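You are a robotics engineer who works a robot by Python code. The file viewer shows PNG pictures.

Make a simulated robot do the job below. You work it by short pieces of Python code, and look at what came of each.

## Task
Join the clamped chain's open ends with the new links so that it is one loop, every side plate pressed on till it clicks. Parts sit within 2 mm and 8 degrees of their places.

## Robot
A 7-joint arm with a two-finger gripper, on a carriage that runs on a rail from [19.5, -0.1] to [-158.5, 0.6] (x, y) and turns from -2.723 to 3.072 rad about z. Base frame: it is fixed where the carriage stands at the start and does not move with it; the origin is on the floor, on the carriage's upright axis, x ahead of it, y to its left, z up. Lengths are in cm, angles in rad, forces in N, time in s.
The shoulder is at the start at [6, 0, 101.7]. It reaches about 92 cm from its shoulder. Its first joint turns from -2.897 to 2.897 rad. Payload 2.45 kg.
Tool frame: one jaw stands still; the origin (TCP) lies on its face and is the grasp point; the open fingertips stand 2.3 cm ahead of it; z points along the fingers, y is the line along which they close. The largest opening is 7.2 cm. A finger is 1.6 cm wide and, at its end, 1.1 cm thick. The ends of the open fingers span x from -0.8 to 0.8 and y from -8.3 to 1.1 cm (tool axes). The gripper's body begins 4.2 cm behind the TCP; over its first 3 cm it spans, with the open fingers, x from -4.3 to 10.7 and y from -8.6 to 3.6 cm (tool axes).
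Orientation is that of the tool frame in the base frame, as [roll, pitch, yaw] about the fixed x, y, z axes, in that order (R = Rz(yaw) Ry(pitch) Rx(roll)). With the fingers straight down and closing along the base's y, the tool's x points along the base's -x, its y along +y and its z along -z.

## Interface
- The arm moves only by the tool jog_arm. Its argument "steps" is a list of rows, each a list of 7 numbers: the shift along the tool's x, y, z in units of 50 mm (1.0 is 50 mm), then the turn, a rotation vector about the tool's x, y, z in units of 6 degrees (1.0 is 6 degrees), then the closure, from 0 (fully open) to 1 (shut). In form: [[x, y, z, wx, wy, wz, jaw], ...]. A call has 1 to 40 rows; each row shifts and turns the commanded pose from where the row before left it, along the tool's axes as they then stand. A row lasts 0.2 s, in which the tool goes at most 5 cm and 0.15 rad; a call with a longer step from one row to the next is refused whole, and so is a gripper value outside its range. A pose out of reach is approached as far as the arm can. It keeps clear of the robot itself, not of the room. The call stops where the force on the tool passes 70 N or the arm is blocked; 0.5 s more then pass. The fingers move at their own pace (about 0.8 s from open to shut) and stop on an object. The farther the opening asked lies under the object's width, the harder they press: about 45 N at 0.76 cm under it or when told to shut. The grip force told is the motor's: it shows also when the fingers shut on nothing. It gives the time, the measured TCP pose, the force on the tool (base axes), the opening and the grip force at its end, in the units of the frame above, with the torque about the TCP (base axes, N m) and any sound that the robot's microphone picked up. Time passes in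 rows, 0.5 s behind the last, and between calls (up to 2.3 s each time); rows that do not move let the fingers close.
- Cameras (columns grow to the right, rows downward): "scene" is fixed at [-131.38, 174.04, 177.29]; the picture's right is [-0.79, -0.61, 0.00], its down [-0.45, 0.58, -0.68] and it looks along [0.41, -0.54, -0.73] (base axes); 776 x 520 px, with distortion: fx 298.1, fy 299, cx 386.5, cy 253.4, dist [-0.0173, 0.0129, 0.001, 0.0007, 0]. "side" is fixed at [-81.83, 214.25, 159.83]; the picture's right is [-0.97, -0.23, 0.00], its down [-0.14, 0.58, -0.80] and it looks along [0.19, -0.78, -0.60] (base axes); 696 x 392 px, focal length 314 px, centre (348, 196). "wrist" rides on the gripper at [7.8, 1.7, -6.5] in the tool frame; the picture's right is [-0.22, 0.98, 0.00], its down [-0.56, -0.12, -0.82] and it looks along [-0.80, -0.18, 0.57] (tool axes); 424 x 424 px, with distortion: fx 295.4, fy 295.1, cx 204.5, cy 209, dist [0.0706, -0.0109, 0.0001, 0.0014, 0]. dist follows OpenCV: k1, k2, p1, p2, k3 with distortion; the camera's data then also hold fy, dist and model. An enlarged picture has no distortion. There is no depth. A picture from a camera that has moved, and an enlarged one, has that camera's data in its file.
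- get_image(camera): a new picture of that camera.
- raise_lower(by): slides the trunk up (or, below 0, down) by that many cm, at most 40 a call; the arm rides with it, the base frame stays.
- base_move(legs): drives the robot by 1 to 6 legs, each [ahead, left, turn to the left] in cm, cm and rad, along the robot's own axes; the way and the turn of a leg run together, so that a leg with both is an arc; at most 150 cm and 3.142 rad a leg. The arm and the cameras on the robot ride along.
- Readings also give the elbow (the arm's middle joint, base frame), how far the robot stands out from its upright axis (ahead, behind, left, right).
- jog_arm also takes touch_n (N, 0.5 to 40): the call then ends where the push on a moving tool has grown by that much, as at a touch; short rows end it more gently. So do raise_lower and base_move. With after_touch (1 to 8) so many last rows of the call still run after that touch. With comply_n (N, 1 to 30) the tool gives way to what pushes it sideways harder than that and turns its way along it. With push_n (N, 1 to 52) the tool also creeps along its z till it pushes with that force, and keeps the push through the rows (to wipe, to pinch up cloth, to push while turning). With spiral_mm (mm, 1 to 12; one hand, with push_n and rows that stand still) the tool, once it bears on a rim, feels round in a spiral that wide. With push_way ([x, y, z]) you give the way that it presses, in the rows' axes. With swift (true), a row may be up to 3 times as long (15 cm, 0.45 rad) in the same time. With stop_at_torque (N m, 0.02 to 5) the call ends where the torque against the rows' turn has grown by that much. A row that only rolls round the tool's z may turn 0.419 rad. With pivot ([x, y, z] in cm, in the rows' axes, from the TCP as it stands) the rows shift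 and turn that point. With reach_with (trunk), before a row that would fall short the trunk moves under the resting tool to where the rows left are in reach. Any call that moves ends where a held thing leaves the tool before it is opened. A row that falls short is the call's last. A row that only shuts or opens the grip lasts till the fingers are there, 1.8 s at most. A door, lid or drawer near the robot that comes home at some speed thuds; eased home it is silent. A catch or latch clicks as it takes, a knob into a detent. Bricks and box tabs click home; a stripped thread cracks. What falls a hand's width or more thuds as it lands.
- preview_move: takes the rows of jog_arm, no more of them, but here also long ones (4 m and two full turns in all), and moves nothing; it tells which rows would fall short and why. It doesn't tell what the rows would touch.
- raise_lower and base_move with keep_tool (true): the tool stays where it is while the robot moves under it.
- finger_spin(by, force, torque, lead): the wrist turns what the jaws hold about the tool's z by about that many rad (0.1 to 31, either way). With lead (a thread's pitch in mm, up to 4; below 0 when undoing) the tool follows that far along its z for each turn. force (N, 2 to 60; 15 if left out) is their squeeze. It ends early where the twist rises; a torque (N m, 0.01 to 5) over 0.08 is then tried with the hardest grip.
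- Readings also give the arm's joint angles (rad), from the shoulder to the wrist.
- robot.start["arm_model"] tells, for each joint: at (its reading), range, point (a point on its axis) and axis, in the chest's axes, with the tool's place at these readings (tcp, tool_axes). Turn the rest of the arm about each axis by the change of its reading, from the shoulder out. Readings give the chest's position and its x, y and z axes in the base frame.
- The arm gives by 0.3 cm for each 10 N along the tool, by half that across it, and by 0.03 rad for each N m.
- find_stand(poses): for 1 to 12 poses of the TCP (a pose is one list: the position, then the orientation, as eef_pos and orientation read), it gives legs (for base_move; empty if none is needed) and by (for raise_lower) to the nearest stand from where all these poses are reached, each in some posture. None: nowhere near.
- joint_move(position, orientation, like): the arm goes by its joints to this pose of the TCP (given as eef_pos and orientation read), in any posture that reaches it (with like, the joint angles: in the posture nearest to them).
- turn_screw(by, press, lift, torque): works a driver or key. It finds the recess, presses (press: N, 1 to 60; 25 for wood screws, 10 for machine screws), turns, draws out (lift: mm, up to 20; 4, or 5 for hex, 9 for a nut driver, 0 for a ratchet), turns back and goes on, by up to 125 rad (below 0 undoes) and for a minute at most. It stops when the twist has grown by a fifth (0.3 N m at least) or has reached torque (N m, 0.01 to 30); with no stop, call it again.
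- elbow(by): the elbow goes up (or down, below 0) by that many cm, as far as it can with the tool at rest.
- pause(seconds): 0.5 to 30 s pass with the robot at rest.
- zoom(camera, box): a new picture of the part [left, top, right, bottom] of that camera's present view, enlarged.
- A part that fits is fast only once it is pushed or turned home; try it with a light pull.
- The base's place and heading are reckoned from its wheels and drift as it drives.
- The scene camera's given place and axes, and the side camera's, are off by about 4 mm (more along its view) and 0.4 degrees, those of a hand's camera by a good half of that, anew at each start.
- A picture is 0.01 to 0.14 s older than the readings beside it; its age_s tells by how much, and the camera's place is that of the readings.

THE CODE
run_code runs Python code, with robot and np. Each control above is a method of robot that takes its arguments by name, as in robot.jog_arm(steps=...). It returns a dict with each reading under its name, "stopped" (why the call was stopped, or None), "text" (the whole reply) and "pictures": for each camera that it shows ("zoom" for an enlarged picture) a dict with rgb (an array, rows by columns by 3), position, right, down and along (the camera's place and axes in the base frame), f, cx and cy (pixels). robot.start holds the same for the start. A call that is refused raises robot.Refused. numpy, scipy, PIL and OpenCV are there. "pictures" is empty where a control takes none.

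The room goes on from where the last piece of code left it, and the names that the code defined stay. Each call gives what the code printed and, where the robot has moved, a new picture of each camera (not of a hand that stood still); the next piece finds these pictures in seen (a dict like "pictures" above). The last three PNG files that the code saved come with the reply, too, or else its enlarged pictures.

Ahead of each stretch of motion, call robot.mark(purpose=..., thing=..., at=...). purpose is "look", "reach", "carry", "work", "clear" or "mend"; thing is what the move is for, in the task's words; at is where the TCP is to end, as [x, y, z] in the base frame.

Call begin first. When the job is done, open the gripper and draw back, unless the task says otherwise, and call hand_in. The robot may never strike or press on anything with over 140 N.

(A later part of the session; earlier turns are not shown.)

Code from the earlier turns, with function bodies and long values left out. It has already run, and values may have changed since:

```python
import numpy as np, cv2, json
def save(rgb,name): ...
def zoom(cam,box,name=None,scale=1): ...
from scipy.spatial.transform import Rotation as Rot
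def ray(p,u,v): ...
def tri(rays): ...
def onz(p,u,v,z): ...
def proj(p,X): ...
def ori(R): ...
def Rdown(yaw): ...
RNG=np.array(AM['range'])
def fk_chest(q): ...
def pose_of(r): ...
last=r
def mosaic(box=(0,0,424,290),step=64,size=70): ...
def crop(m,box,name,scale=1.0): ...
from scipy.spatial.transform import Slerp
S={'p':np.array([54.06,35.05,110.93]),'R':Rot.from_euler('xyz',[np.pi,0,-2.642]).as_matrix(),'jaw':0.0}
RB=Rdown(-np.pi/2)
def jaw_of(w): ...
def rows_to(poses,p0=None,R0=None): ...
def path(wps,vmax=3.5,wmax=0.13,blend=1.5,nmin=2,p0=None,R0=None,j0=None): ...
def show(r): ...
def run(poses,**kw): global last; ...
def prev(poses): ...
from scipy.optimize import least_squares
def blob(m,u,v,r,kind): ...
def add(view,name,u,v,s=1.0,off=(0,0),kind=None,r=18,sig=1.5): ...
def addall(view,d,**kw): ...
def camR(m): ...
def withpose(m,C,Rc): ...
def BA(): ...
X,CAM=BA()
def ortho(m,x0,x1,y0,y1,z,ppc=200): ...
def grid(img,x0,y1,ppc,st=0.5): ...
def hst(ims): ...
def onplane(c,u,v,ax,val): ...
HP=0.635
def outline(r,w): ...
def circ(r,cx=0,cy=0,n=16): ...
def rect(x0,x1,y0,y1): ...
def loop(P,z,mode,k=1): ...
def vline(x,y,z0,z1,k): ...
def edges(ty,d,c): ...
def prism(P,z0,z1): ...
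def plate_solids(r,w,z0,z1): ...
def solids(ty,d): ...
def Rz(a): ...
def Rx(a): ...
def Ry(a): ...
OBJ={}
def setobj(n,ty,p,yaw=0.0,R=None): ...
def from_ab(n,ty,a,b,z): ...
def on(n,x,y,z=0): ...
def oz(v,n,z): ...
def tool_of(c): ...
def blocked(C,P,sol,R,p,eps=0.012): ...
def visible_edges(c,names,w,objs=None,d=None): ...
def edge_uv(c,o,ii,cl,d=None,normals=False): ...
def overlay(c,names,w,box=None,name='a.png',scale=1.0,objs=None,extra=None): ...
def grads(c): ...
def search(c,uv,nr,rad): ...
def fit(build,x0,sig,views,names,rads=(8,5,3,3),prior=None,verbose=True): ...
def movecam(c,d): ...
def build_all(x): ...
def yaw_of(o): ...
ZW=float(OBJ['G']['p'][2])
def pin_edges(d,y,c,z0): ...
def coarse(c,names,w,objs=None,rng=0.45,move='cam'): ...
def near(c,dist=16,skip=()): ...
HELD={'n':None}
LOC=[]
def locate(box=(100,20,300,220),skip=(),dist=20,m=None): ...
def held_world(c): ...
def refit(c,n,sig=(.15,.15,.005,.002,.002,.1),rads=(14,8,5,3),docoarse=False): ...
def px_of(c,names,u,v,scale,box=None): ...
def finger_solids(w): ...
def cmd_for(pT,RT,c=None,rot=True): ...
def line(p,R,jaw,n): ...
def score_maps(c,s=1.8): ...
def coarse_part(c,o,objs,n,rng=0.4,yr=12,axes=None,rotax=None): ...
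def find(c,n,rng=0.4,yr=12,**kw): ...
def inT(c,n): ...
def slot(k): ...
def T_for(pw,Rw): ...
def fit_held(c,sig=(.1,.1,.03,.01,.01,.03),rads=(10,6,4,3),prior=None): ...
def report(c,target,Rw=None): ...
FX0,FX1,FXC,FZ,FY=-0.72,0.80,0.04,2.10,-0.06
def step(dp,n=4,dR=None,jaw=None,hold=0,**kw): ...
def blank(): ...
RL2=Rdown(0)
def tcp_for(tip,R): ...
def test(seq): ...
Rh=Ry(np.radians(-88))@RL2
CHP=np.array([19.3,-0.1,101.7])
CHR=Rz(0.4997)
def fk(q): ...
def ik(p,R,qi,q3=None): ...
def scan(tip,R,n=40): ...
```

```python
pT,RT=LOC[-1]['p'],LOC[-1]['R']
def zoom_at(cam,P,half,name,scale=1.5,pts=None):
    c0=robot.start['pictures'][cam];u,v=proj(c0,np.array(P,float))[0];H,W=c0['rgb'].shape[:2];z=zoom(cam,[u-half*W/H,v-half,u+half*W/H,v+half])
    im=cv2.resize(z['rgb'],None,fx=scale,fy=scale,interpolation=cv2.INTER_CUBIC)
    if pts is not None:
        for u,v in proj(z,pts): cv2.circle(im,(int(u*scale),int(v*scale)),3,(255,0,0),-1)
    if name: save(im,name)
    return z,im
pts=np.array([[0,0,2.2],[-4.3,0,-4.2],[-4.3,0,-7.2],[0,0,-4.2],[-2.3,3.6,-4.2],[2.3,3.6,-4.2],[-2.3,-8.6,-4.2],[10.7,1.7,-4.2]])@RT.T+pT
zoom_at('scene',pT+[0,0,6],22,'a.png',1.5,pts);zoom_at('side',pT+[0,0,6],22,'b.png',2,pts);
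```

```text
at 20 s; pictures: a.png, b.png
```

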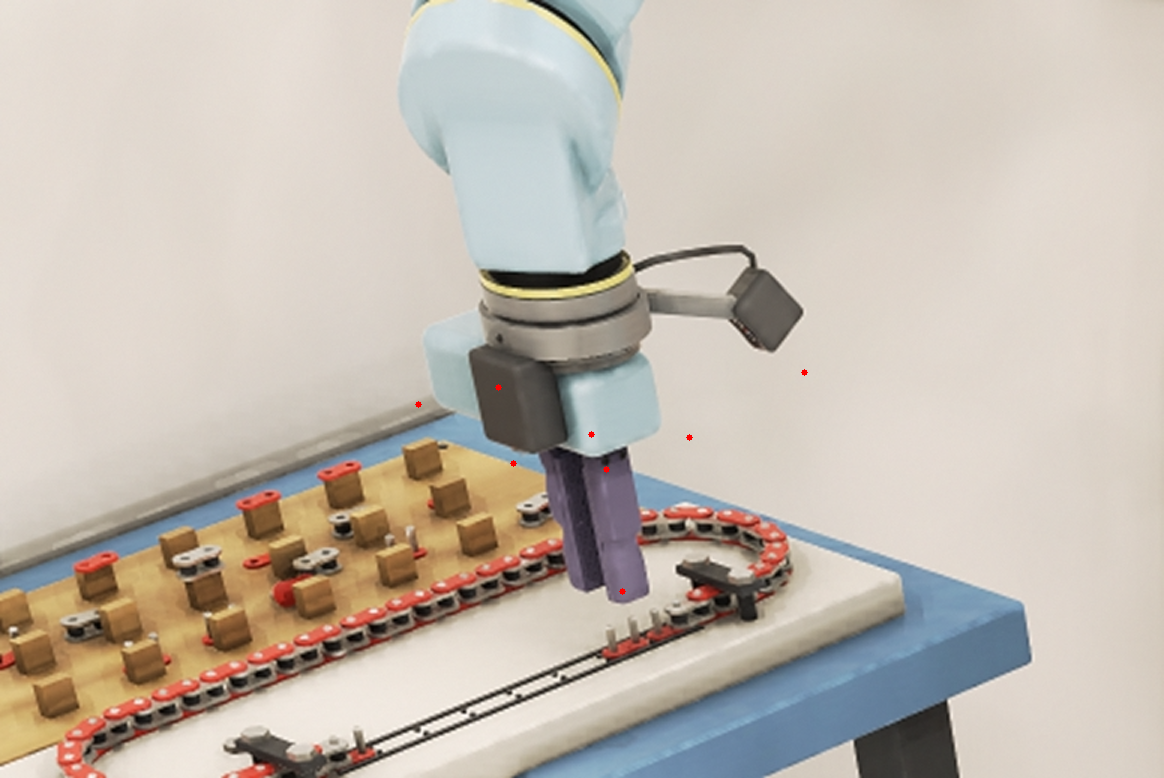

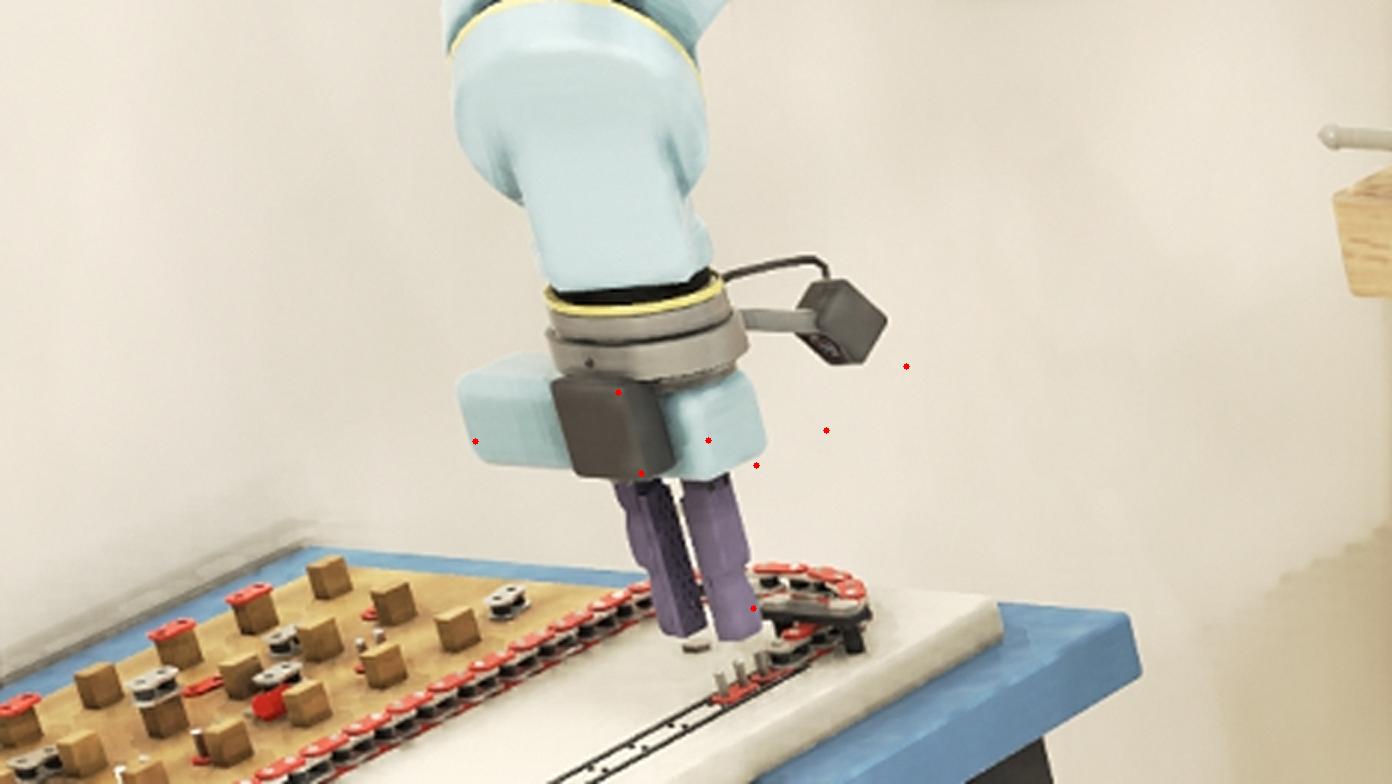

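```python
OFF=np.array([0.06,-0.15,-0.01])
def travel(pc,Rc,jaw,zs=None,vmax=3.0,wmax=0.14,lead=1.2):
    p0=S['p'];zs=max(p0[2],pc[2],91.9) if zs is None else zs;dv=np.r_[(pc-p0)[:2],0];L=np.linalg.norm(dv);u=dv/max(L,1e-6);wp=[]
    sl=Slerp([0,1],Rot.from_matrix([S['R'],Rc]))
    if zs-p0[2]>.3: wp.append((np.r_[p0[:2],zs]+u*min(.5,L/4),S['R'],S['jaw']))
    if zs-pc[2]>.3: wp.append((np.r_[pc[:2],zs]-u*min(lead,L/3),Rc,jaw))
    wp.append((pc,Rc,jaw));return path(wp,vmax=vmax,wmax=wmax,blend=1.0)
o=OBJ['I3'];Rg=Rz(yaw_of(o))@RL2
gI3=np.array([FXC+0.12,FY-1.218,FZ+0.55])
pT=o['p']-Rg@(gI3+[0,-.3,1.5]);pc=pT-OFF
pl=travel(pc,Rg,jaw_of(3.2),zs=92.2);print(len(pl));prev(pl)
robot.mark(purpose='reach',thing='inner link beside the toppled pin link',at=list(pc-[0,0,1.5]))
r=run(pl)
c=locate((60,20,264,220),skip=('I3',));find(c,'I3',rng=.2,yr=4);overlay(c,near(c,22),c['w'],scale=1.1);
```

```text
16
every row is in reach
t 24.0 pos [86.93, 22.82, 89.99] ori [3.139, 0.001, 0.091] F [-0.8, 0.3, 0.3] M [-0.01, 0.03, 0.0] w 3.25 g 0.0 q [0.463, 1.049, 0.602, 1.122, -0.953, 1.335, -2.971] stop: None
   >> joints allow a turn about the tool's z of: [6.283, 0.0]
   err pos [-0.235  0.056  0.012] rot [-0.003  0.001 -0.002]
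fit: n 280 median px 0.83 inliers 0.68
 T [87.403 22.539 90.006] T-cmd [ 0.238 -0.225  0.028] rot [0.002 0.    0.001] T-read [ 0.473 -0.281  0.016] sd [0.014 0.017 0.019]
fit: n 100 median px 0.69 inliers 0.98
  I3 [87.238 24.189 85.819] yaw 5.39 up [ 0. -0.  1.] moved [-0.     0.009  0.   ] sd [0.006 0.004 0.005 0.002 0.002 0.007]
  total move [-0.    -0.011  0.   ]
at 24 s; pictures: scene, wrist, side, a.png
```

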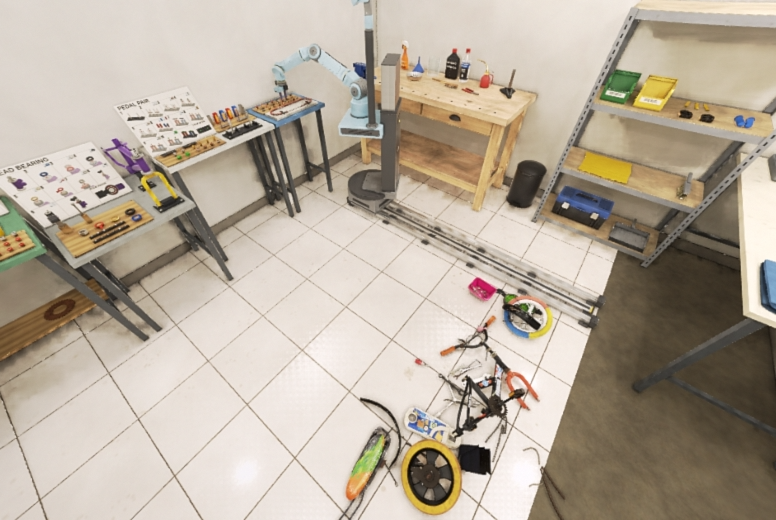

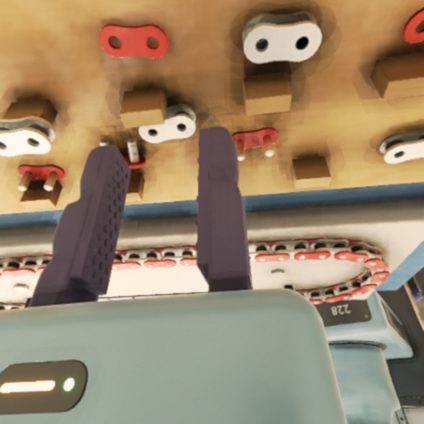

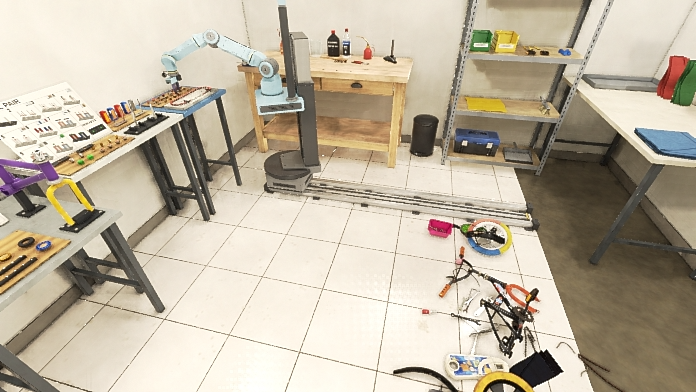

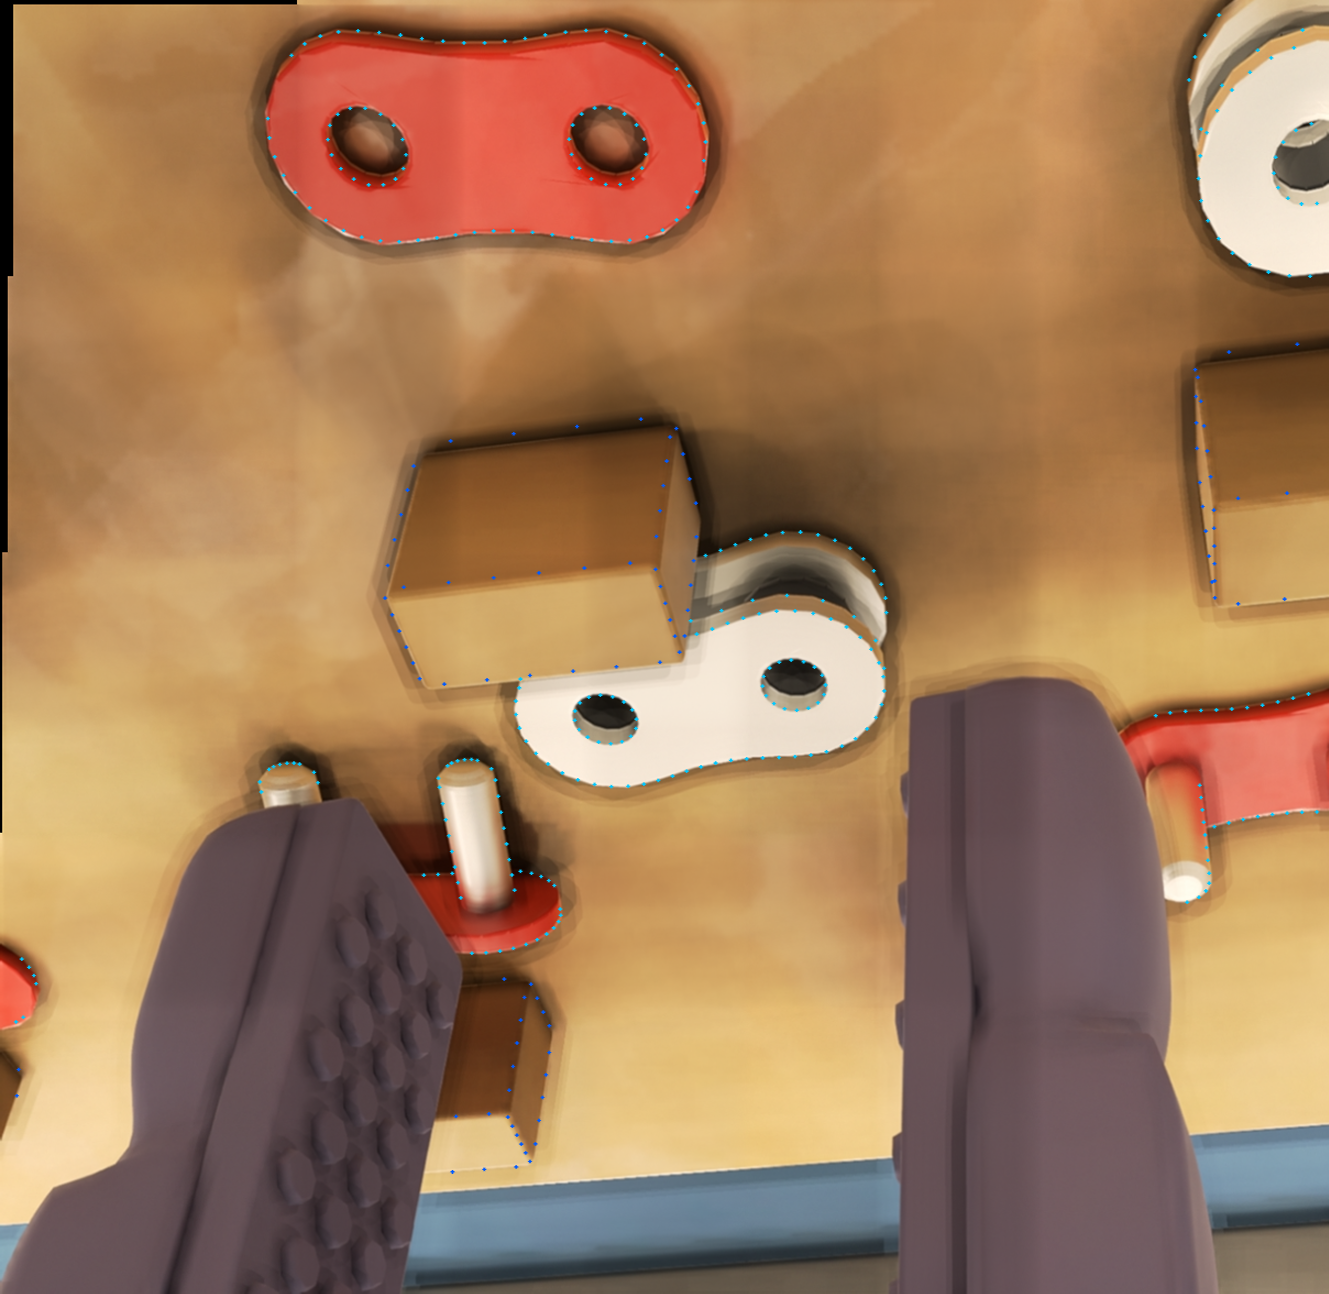

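```python
KEEP={'hov1':c}
def descend(n,Rg,g,clear=0.25,end=0.07,vmax=0.5,jaw=None,up=None):
    """g: the part's origin in the tool frame when gripped"""
    o=OBJ[n];jaw=S['jaw'] if jaw is None else jaw
    pc,Rc=cmd_for(o['p']-Rg@(g+[0,-end,0]),Rg,rot=False);side=Rg@np.array([0,clear-end,0]);h=S['p'][2]-pc[2];up=np.array([0,0,1.]) if up is None else up
    pl=path([(pc+side+up*h*.7,Rc,jaw),(pc+side+up*.05,Rc,jaw)],vmax=vmax,blend=.15)+[(pc+side*.4,Rc,jaw),(pc,Rc,jaw)]
    return run(pl)
def check(c,n,g):
    q,Rr=inT(c,n);print('  in tool',q,'minus grip',q-g);return q,Rr
Rg=Rz(yaw_of(OBJ['I3']))@RL2
r=descend('I3',Rg,gI3)
c=locate((60,20,264,220),skip=('I3',));find(c,'I3',rng=.2,yr=4);check(c,'I3',gI3);overlay(c,near(c,22),c['w'],scale=1.0);
```

```text
t 25.8 pos [86.96, 22.97, 88.61] ori [3.139, -0.001, 0.09] F [0.6, -1.7, 2.1] M [0.07, 0.01, 0.02] w 3.23 g 0.1 q [0.461, 1.068, 0.599, 1.133, -0.953, 1.3, -2.946] stop: None
   >> joints allow a turn about the tool's z of: [6.283, 0.0]
   err pos [-0.007 -0.087  0.169] rot [-0.002 -0.001 -0.004]
fit: n 228 median px 0.79 inliers 0.62
 T [87.274 22.767 88.484] T-cmd [ 0.307 -0.29   0.043] rot [ 0.001  0.    -0.003] T-read [ 0.314 -0.203 -0.126] sd [0.011 0.018 0.015]
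fit: n 88 median px 0.59 inliers 0.97
  I3 [87.248 24.187 85.819] yaw 4.99 up [ 0. -0.  1.] moved [ 0.011 -0.002 -0.   ] sd [0.006 0.005 0.005 0.002 0.002 0.007]
  total move [ 0.011 -0.002 -0.   ]
  in tool [ 0.104 -1.415  2.666] minus grip [-0.056 -0.137  0.016]
at 26 s; pictures: scene, wrist, side, a.png
```

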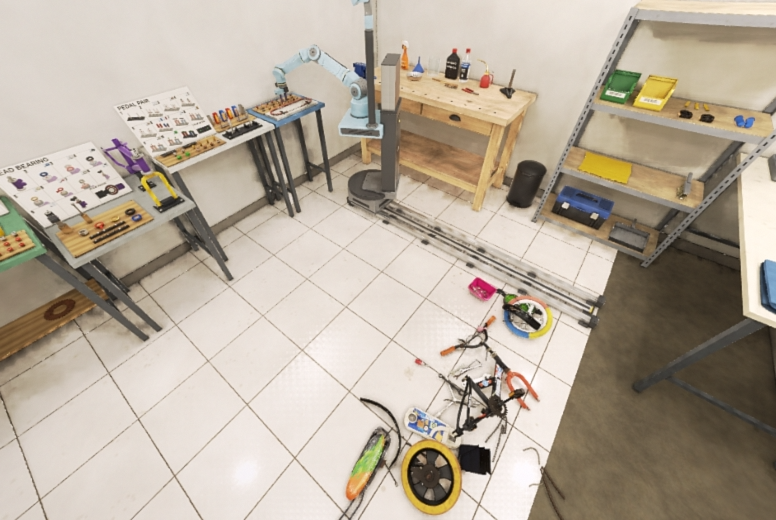

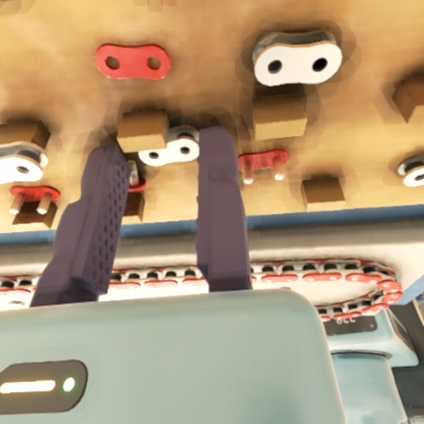

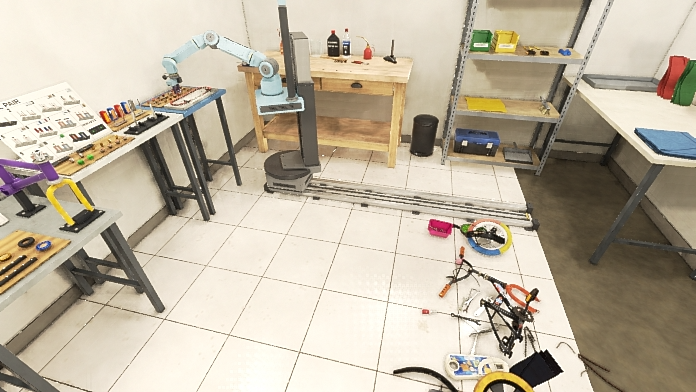

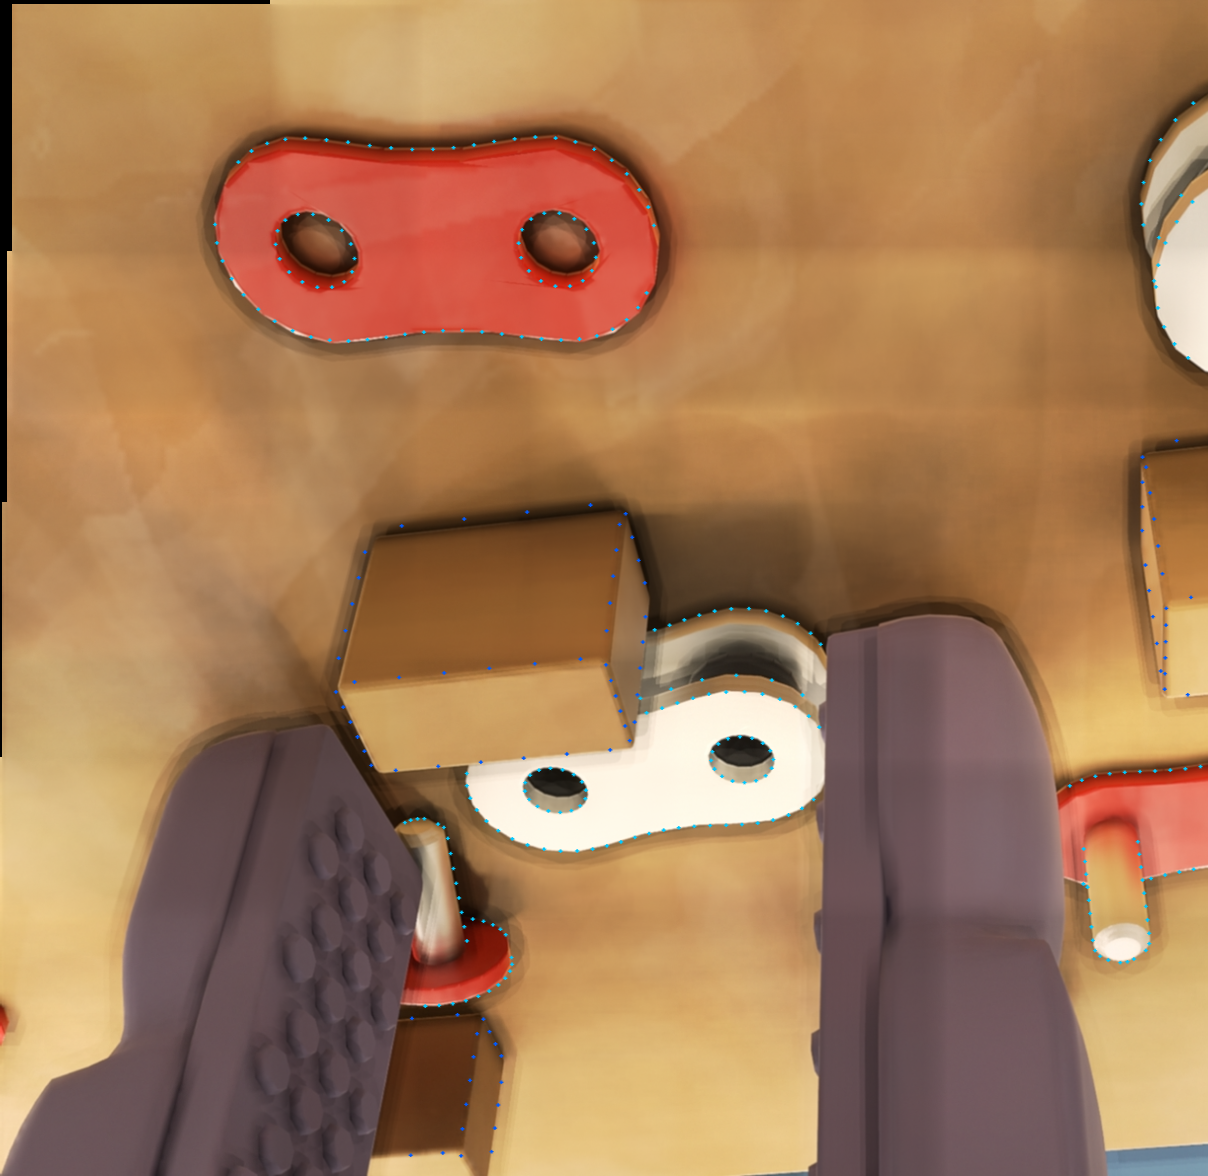

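```python
KEEP['low1']=c
r=robot.pause(seconds=1.5);last=r;show(r)
refit(c,'P3',sig=(.1,.1,.05,.03,.05,.05))
p,R=tool_of(c);o=OBJ['P3']
for y in(-HP,HP):
    print([R.T@(o['p']+o['R']@[-.196,y,s]-p) for s in(.6,.9,1.15)])
blank()
```

```text
t 27.4 pos [86.9, 23.08, 88.49] ori [3.14, -0.001, 0.091] F [-0.4, -1.5, 2.4] M [0.05, 0.01, -0.03] w 3.23 g 0.0 q [0.461, 1.068, 0.599, 1.134, -0.951, 1.3, -2.944] stop: None
   >> mean force: [0.65, -0.53, 2.22]
fit: n 29 median px 0.26 inliers 0.97
  P3 [85.33  26.883 86.374] yaw -6.23 up [ 0.949 -0.102 -0.299] moved [0.018 0.014 0.003] sd [0.047 0.02  0.039 0.028 0.022 0.02 ]
[array([-1.069, -3.526,  2.107]), array([-0.789, -3.47 ,  2.197]), array([-0.555, -3.423,  2.271])]
[array([-0.818, -4.771,  2.103]), array([-0.537, -4.715,  2.193]), array([-0.303, -4.668,  2.267])]
at 27 s; pictures: scene, wrist, side, a.png
```

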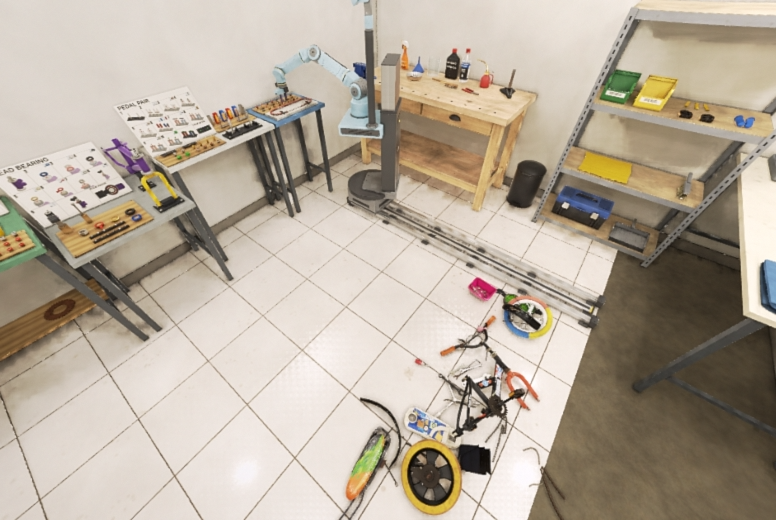

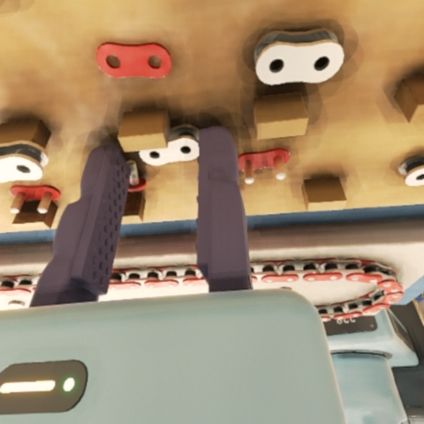

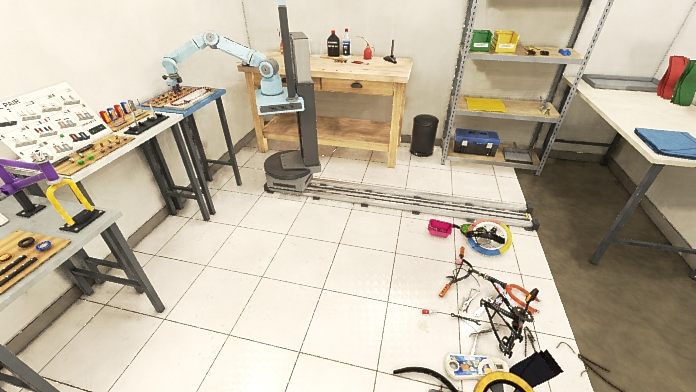

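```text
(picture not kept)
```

```python
FZ=2.2;FX0=-0.76
def finger_solids(w): return [prism(rect(FX0,FX1+.03,FY-.0,FY+1.3),-5,2.15),prism(rect(FX0,FX1+.03,FY-w-1.3,FY-w+.0),-5,2.15),prism(rect(-2.4,2.4,-8.6,3.6),-9,-4.3)]
p1=S['p']+[0,0.07,0.17];R0=S['R']
r=run([(p1-[0,.04,.05],R0,S['jaw']),(p1,R0,S['jaw']),(p1,R0,jaw_of(2.7)),(p1,R0,jaw_of(2.1)),(p1,R0,jaw_of(2.1))])
c=locate((70,20,264,220),skip=('I3',));find(c,'I3',rng=.25,yr=6,sig=(.15,.15,.03,.05,.05,.1));check(c,'I3',gI3);refit(c,'P3',sig=(.1,.1,.05,.03,.05,.05));overlay(c,near(c,22),c['w'],scale=1.0);
```

```text
t 28.9 pos [86.94, 23.3, 88.6] ori [3.139, 0.001, 0.091] F [0.1, 0.5, -0.7] M [-0.03, 0.01, 0.0] w 2.33 g 12.7 q [0.457, 1.068, 0.599, 1.131, -0.951, 1.304, -2.948] stop: None
   >> mean force: [0.02, 0.05, 0.31]
   >> joints allow a turn about the tool's z of: [6.283, 0.0]
   err pos [-0.027  0.173 -0.011] rot [-0.003  0.001 -0.003]
fit: n 187 median px 1.01 inliers 0.61
 T [87.25  22.947 88.565] T-cmd [ 0.283 -0.18  -0.046] rot [ 0.     0.    -0.002] T-read [ 0.31  -0.353 -0.035] sd [0.018 0.025 0.019]
fit: n 75 median px 0.58 inliers 0.92
  I3 [87.217 24.289 85.821] yaw 4.12 up [-0.002 -0.009  1.   ] moved [ 0.019 -0.009  0.002] sd [0.024 0.014 0.024 0.016 0.009 0.016]
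  total move [-0.031  0.101  0.002]
  in tool [ 0.091 -1.337  2.745] minus grip [-0.069 -0.059  0.095]
fit: n 5 median px 0.1 inliers 1.0
  P3 [85.281 26.901 86.389] yaw -5.65 up [ 0.953 -0.092 -0.289] moved [-0.049  0.018  0.015] sd [0.052 0.053 0.045 0.03  0.047 0.044]
at 29 s; pictures: scene, wrist, side, a.png
```

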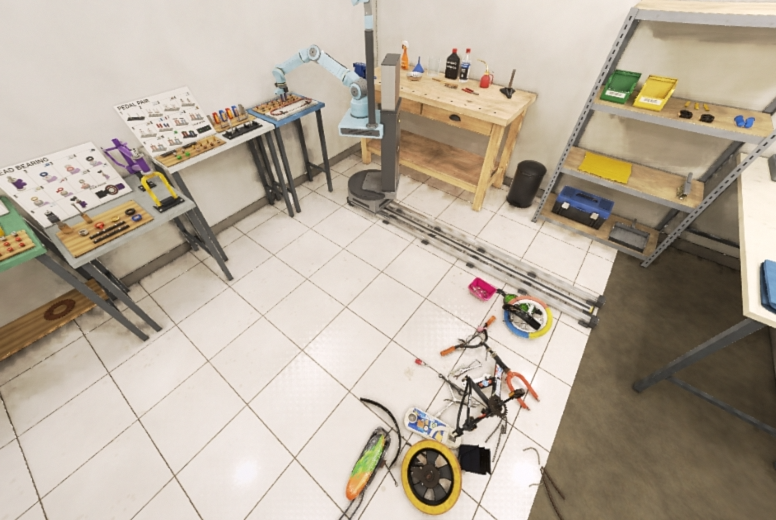

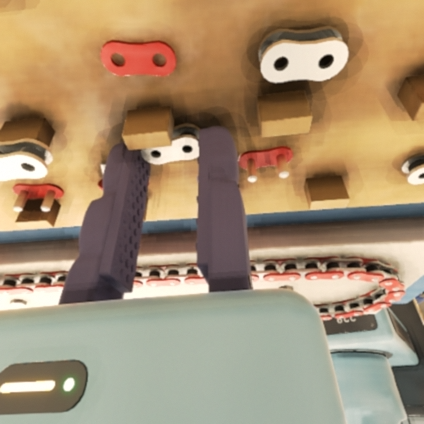

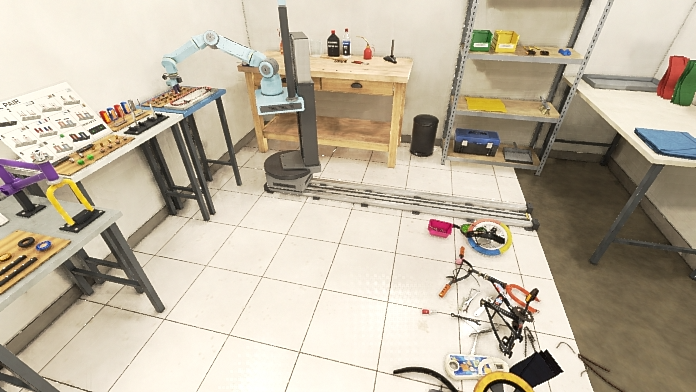

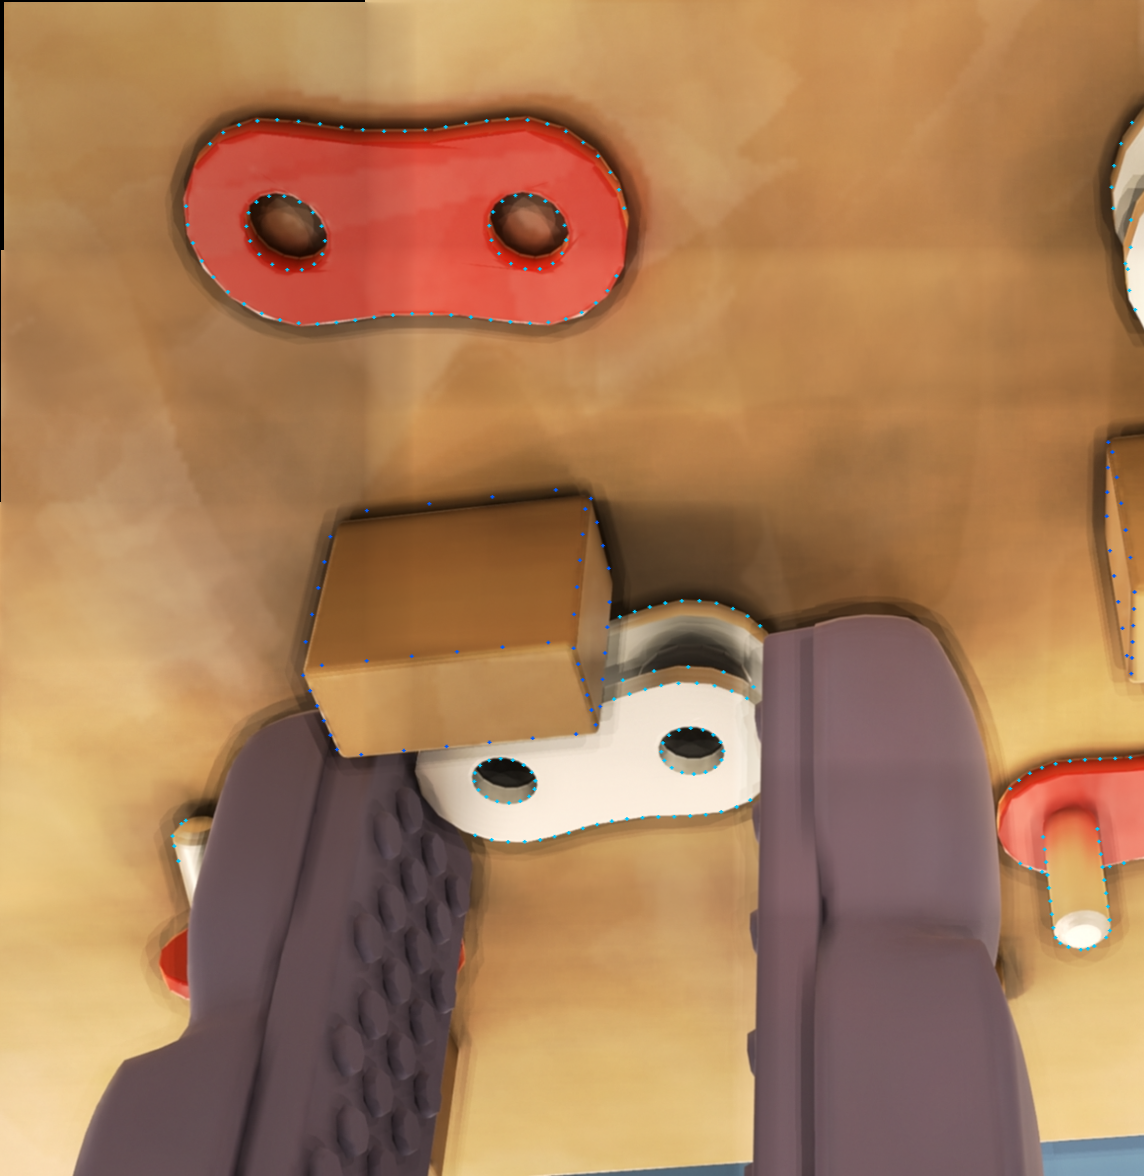

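```python
KEEP['grip1']=c
p,R=tool_of(c)
def padlines(w):
    P=[]
    for y in(-0.084-w,-0.05):
        P+=[[x,y,2.11] for x in np.linspace(-.7,.79,8)]+[[x,y,z] for x in(-.7,.79) for z in np.linspace(0,2.11,10)]
    return np.array(P)
overlay(c,['I3'],c['w'],box=(680,650,1300,1150),scale=2.2,extra=padlines(2.33)@R.T+p);
```

```text
at 29 s; pictures: a.png
```

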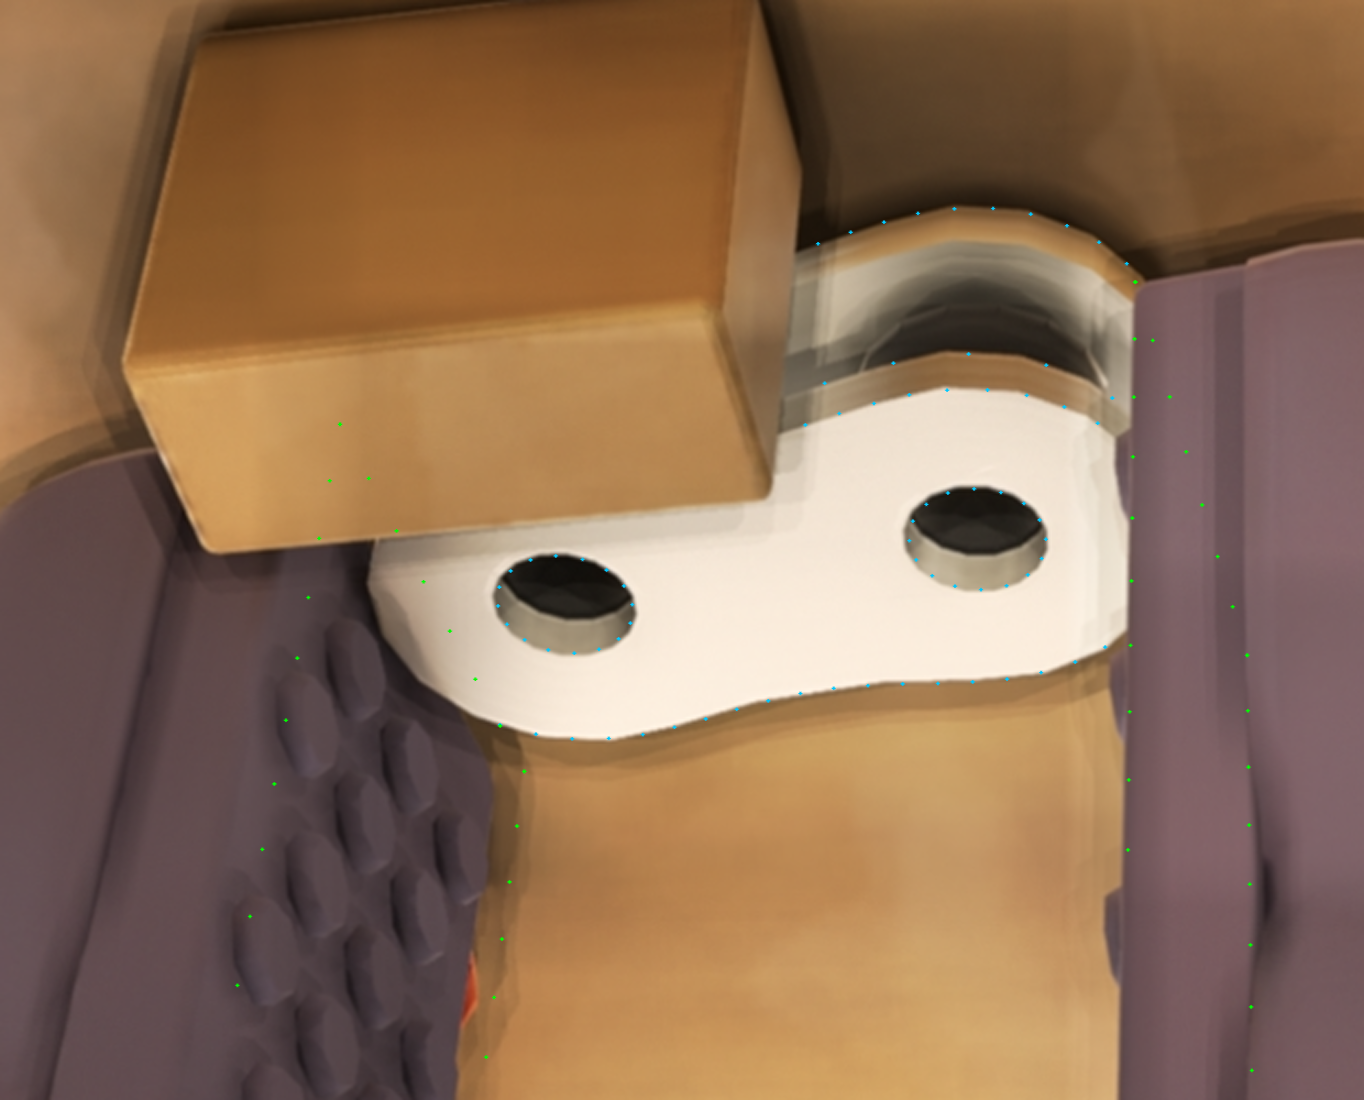

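```python
def grab(c,n):
    q,Rr=inT(c,n);HELD.update(n=n,ty=OBJ[n]['ty'],p=q,R=Rr)
grab(c,'I3')
SL={0:'EA',7:'EB',1:'P2'}
def pin_xy(k,s):
    o=OBJ[SL[k]];d=o['R'][:,1];d=d if d[1]>0 else -d;return o['p']+s*HP*d
def inner_target(k):
    a,b=pin_xy(k,1),pin_xy(k+1,-1);p=(a+b)/2;p[2]=ZW+.15;print('  pin spacing',round(np.linalg.norm((a-b)[:2]),3));return p,Rz(np.arctan2(-(b-a)[0],(b-a)[1]))
tp,tR=inner_target(0)
pT,RT=T_for(tp+[0,0,1.06+.6],tR);pc,Rc=cmd_for(pT,RT,rot=False)
p0=S['p'];jg=S['jaw']
pl=path([(p0+[-.1,0,1.2],S['R'],jg),(p0+[-.8,0,3.4],S['R'],jg),(np.r_[pc[:2]+[2.5,0],p0[2]+3.4],Rc,jg),(pc,Rc,jg)],vmax=2.5,blend=.8);prev(pl)
robot.mark(purpose='carry',thing='inner link onto the first pair of pins',at=list(pc-[0,0,1.1]))
r=run(pl)
c=locate((70,20,264,220));fit_held(c,sig=(.04,.04,.02,.02,.05,.03));e,w=report(c,tp,tR);overlay(c,near(c,22),c['w'],scale=1.1);
```

```text
pin spacing 1.256
every row is in reach
t 31.7 pos [66.78, 20.87, 91.46] ori [3.135, 0.002, -0.01] F [0.6, 0.1, -0.6] M [0.03, -0.01, -0.02] w 2.33 g 12.4 q [0.599, 0.656, 0.689, 1.993, -0.857, 0.841, -2.363] stop: None
   >> joints allow a turn about the tool's z of: [6.283, -0.873]
   err pos [-0.007 -0.001  0.019] rot [ 0.002 -0.     0.003]
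fit: n 338 median px 0.65 inliers 0.81
 T [66.986 20.561 91.397] T-cmd [ 0.199 -0.31  -0.044] rot [ 0.007 -0.002  0.002] T-read [ 0.206 -0.309 -0.063] sd [0.028 0.03  0.026]
fit: n 104 median px 0.7 inliers 0.93
  held [ 0.095 -1.338  2.744] d [ 0.004 -0.001 -0.001  0.001  0.002 -0.001] sd [0.015 0.011 0.016 0.011 0.008 0.011]
  PART-TARGET [-0.076 -0.109  1.673] rot deg [ 0.477 -0.24   0.17 ]
at 32 s; pictures: scene, wrist, side, a.png
```

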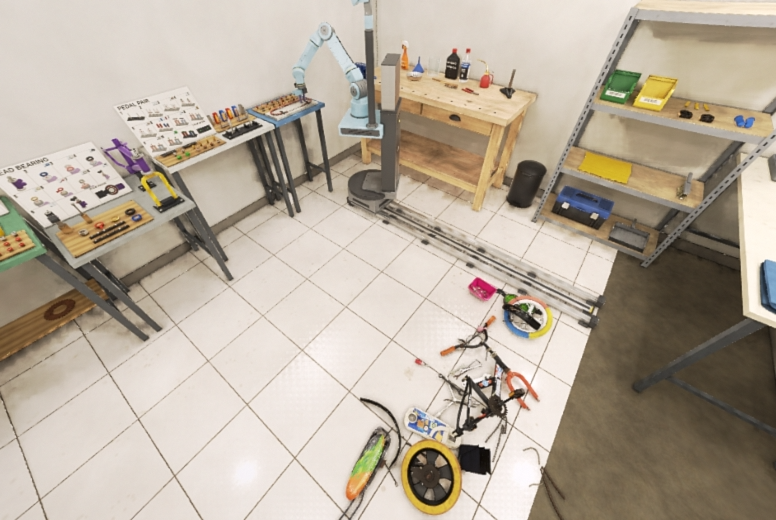

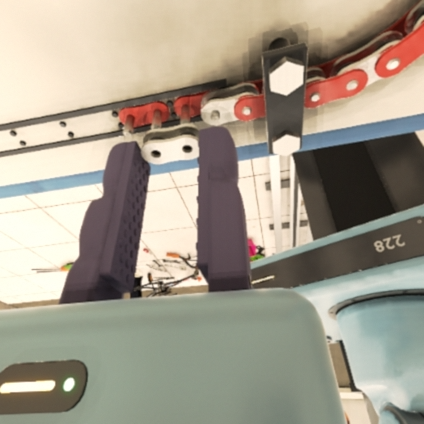

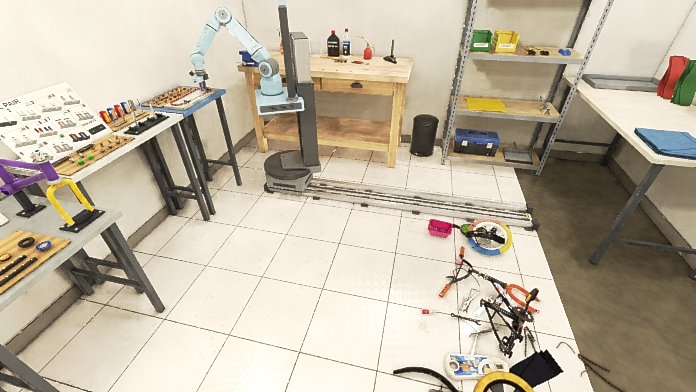

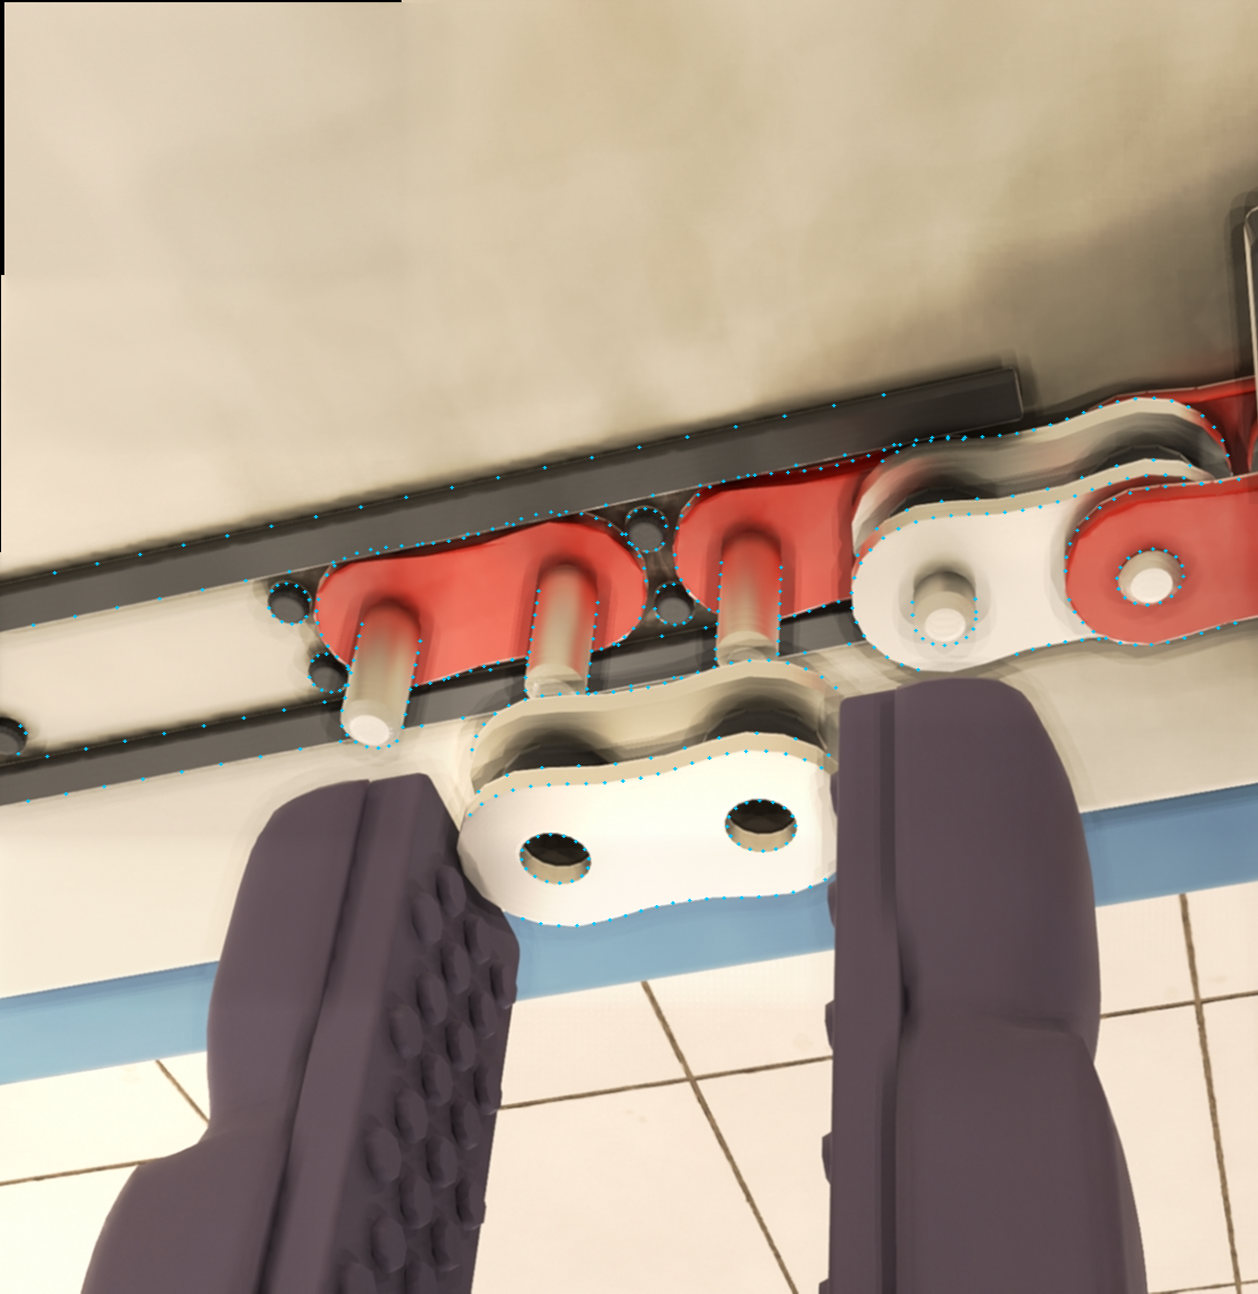

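```python
KEEP['g_l2']=c
def align(tp,tR,h,n=3,gain=1.0,box=(70,60,264,200),sig=(.02,.02,.01,.01,.03,.02),yaw=True,**kw):
    e,w=report(c,tp,tR);dR=Rz(-w[2]) if yaw and abs(w[2])>.006 else None
    dp=np.array([-gain*e[0],-gain*e[1],h-e[2]])
    if dR is not None: arm=OBJ[HELD['n']]['p']-LOC[-1]['p'];dp=dp+arm-dR@arm
    step(dp,n=n,dR=dR,**kw);return look_held(tp,tR,box,sig)
def look_held(tp,tR,box=(70,60,264,200),sig=(.02,.02,.01,.01,.03,.02)):
    global c
    c=locate(box);fit_held(c,sig=sig);return report(c,tp,tR)
e,w=align(tp,tR,1.06+.12)
overlay(c,near(c,22),c['w'],scale=1.1);
```

```text
PART-TARGET [-0.076 -0.109  1.673] rot deg [ 0.477 -0.24   0.17 ]
t 32.6 pos [66.96, 21.05, 91.08] ori [3.135, 0.002, -0.012] F [0.8, -0.5, 0.1] M [0.02, -0.01, 0.01] w 2.33 g 13.0 q [0.59, 0.668, 0.681, 1.988, -0.862, 0.834, -2.354] stop: None
   >> joints allow a turn about the tool's z of: [6.283, -0.873]
   err pos [0.096 0.071 0.132] rot [ 0.002 -0.     0.001]
fit: n 270 median px 0.71 inliers 0.78
 T [67.137 20.687 90.897] T-cmd [ 0.273 -0.292 -0.052] rot [ 0.007 -0.001  0.001] T-read [ 0.177 -0.363 -0.183] sd [0.03  0.032 0.028]
fit: n 105 median px 0.64 inliers 0.94
  held [ 0.095 -1.336  2.745] d [-0.001  0.002  0.    -0.001  0.    -0.003] sd [0.009 0.007 0.009 0.007 0.007 0.008]
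  PART-TARGET [0.071 0.014 1.171] rot deg [ 0.384 -0.16   0.259]
at 33 s; pictures: scene, wrist, side, a.png
```

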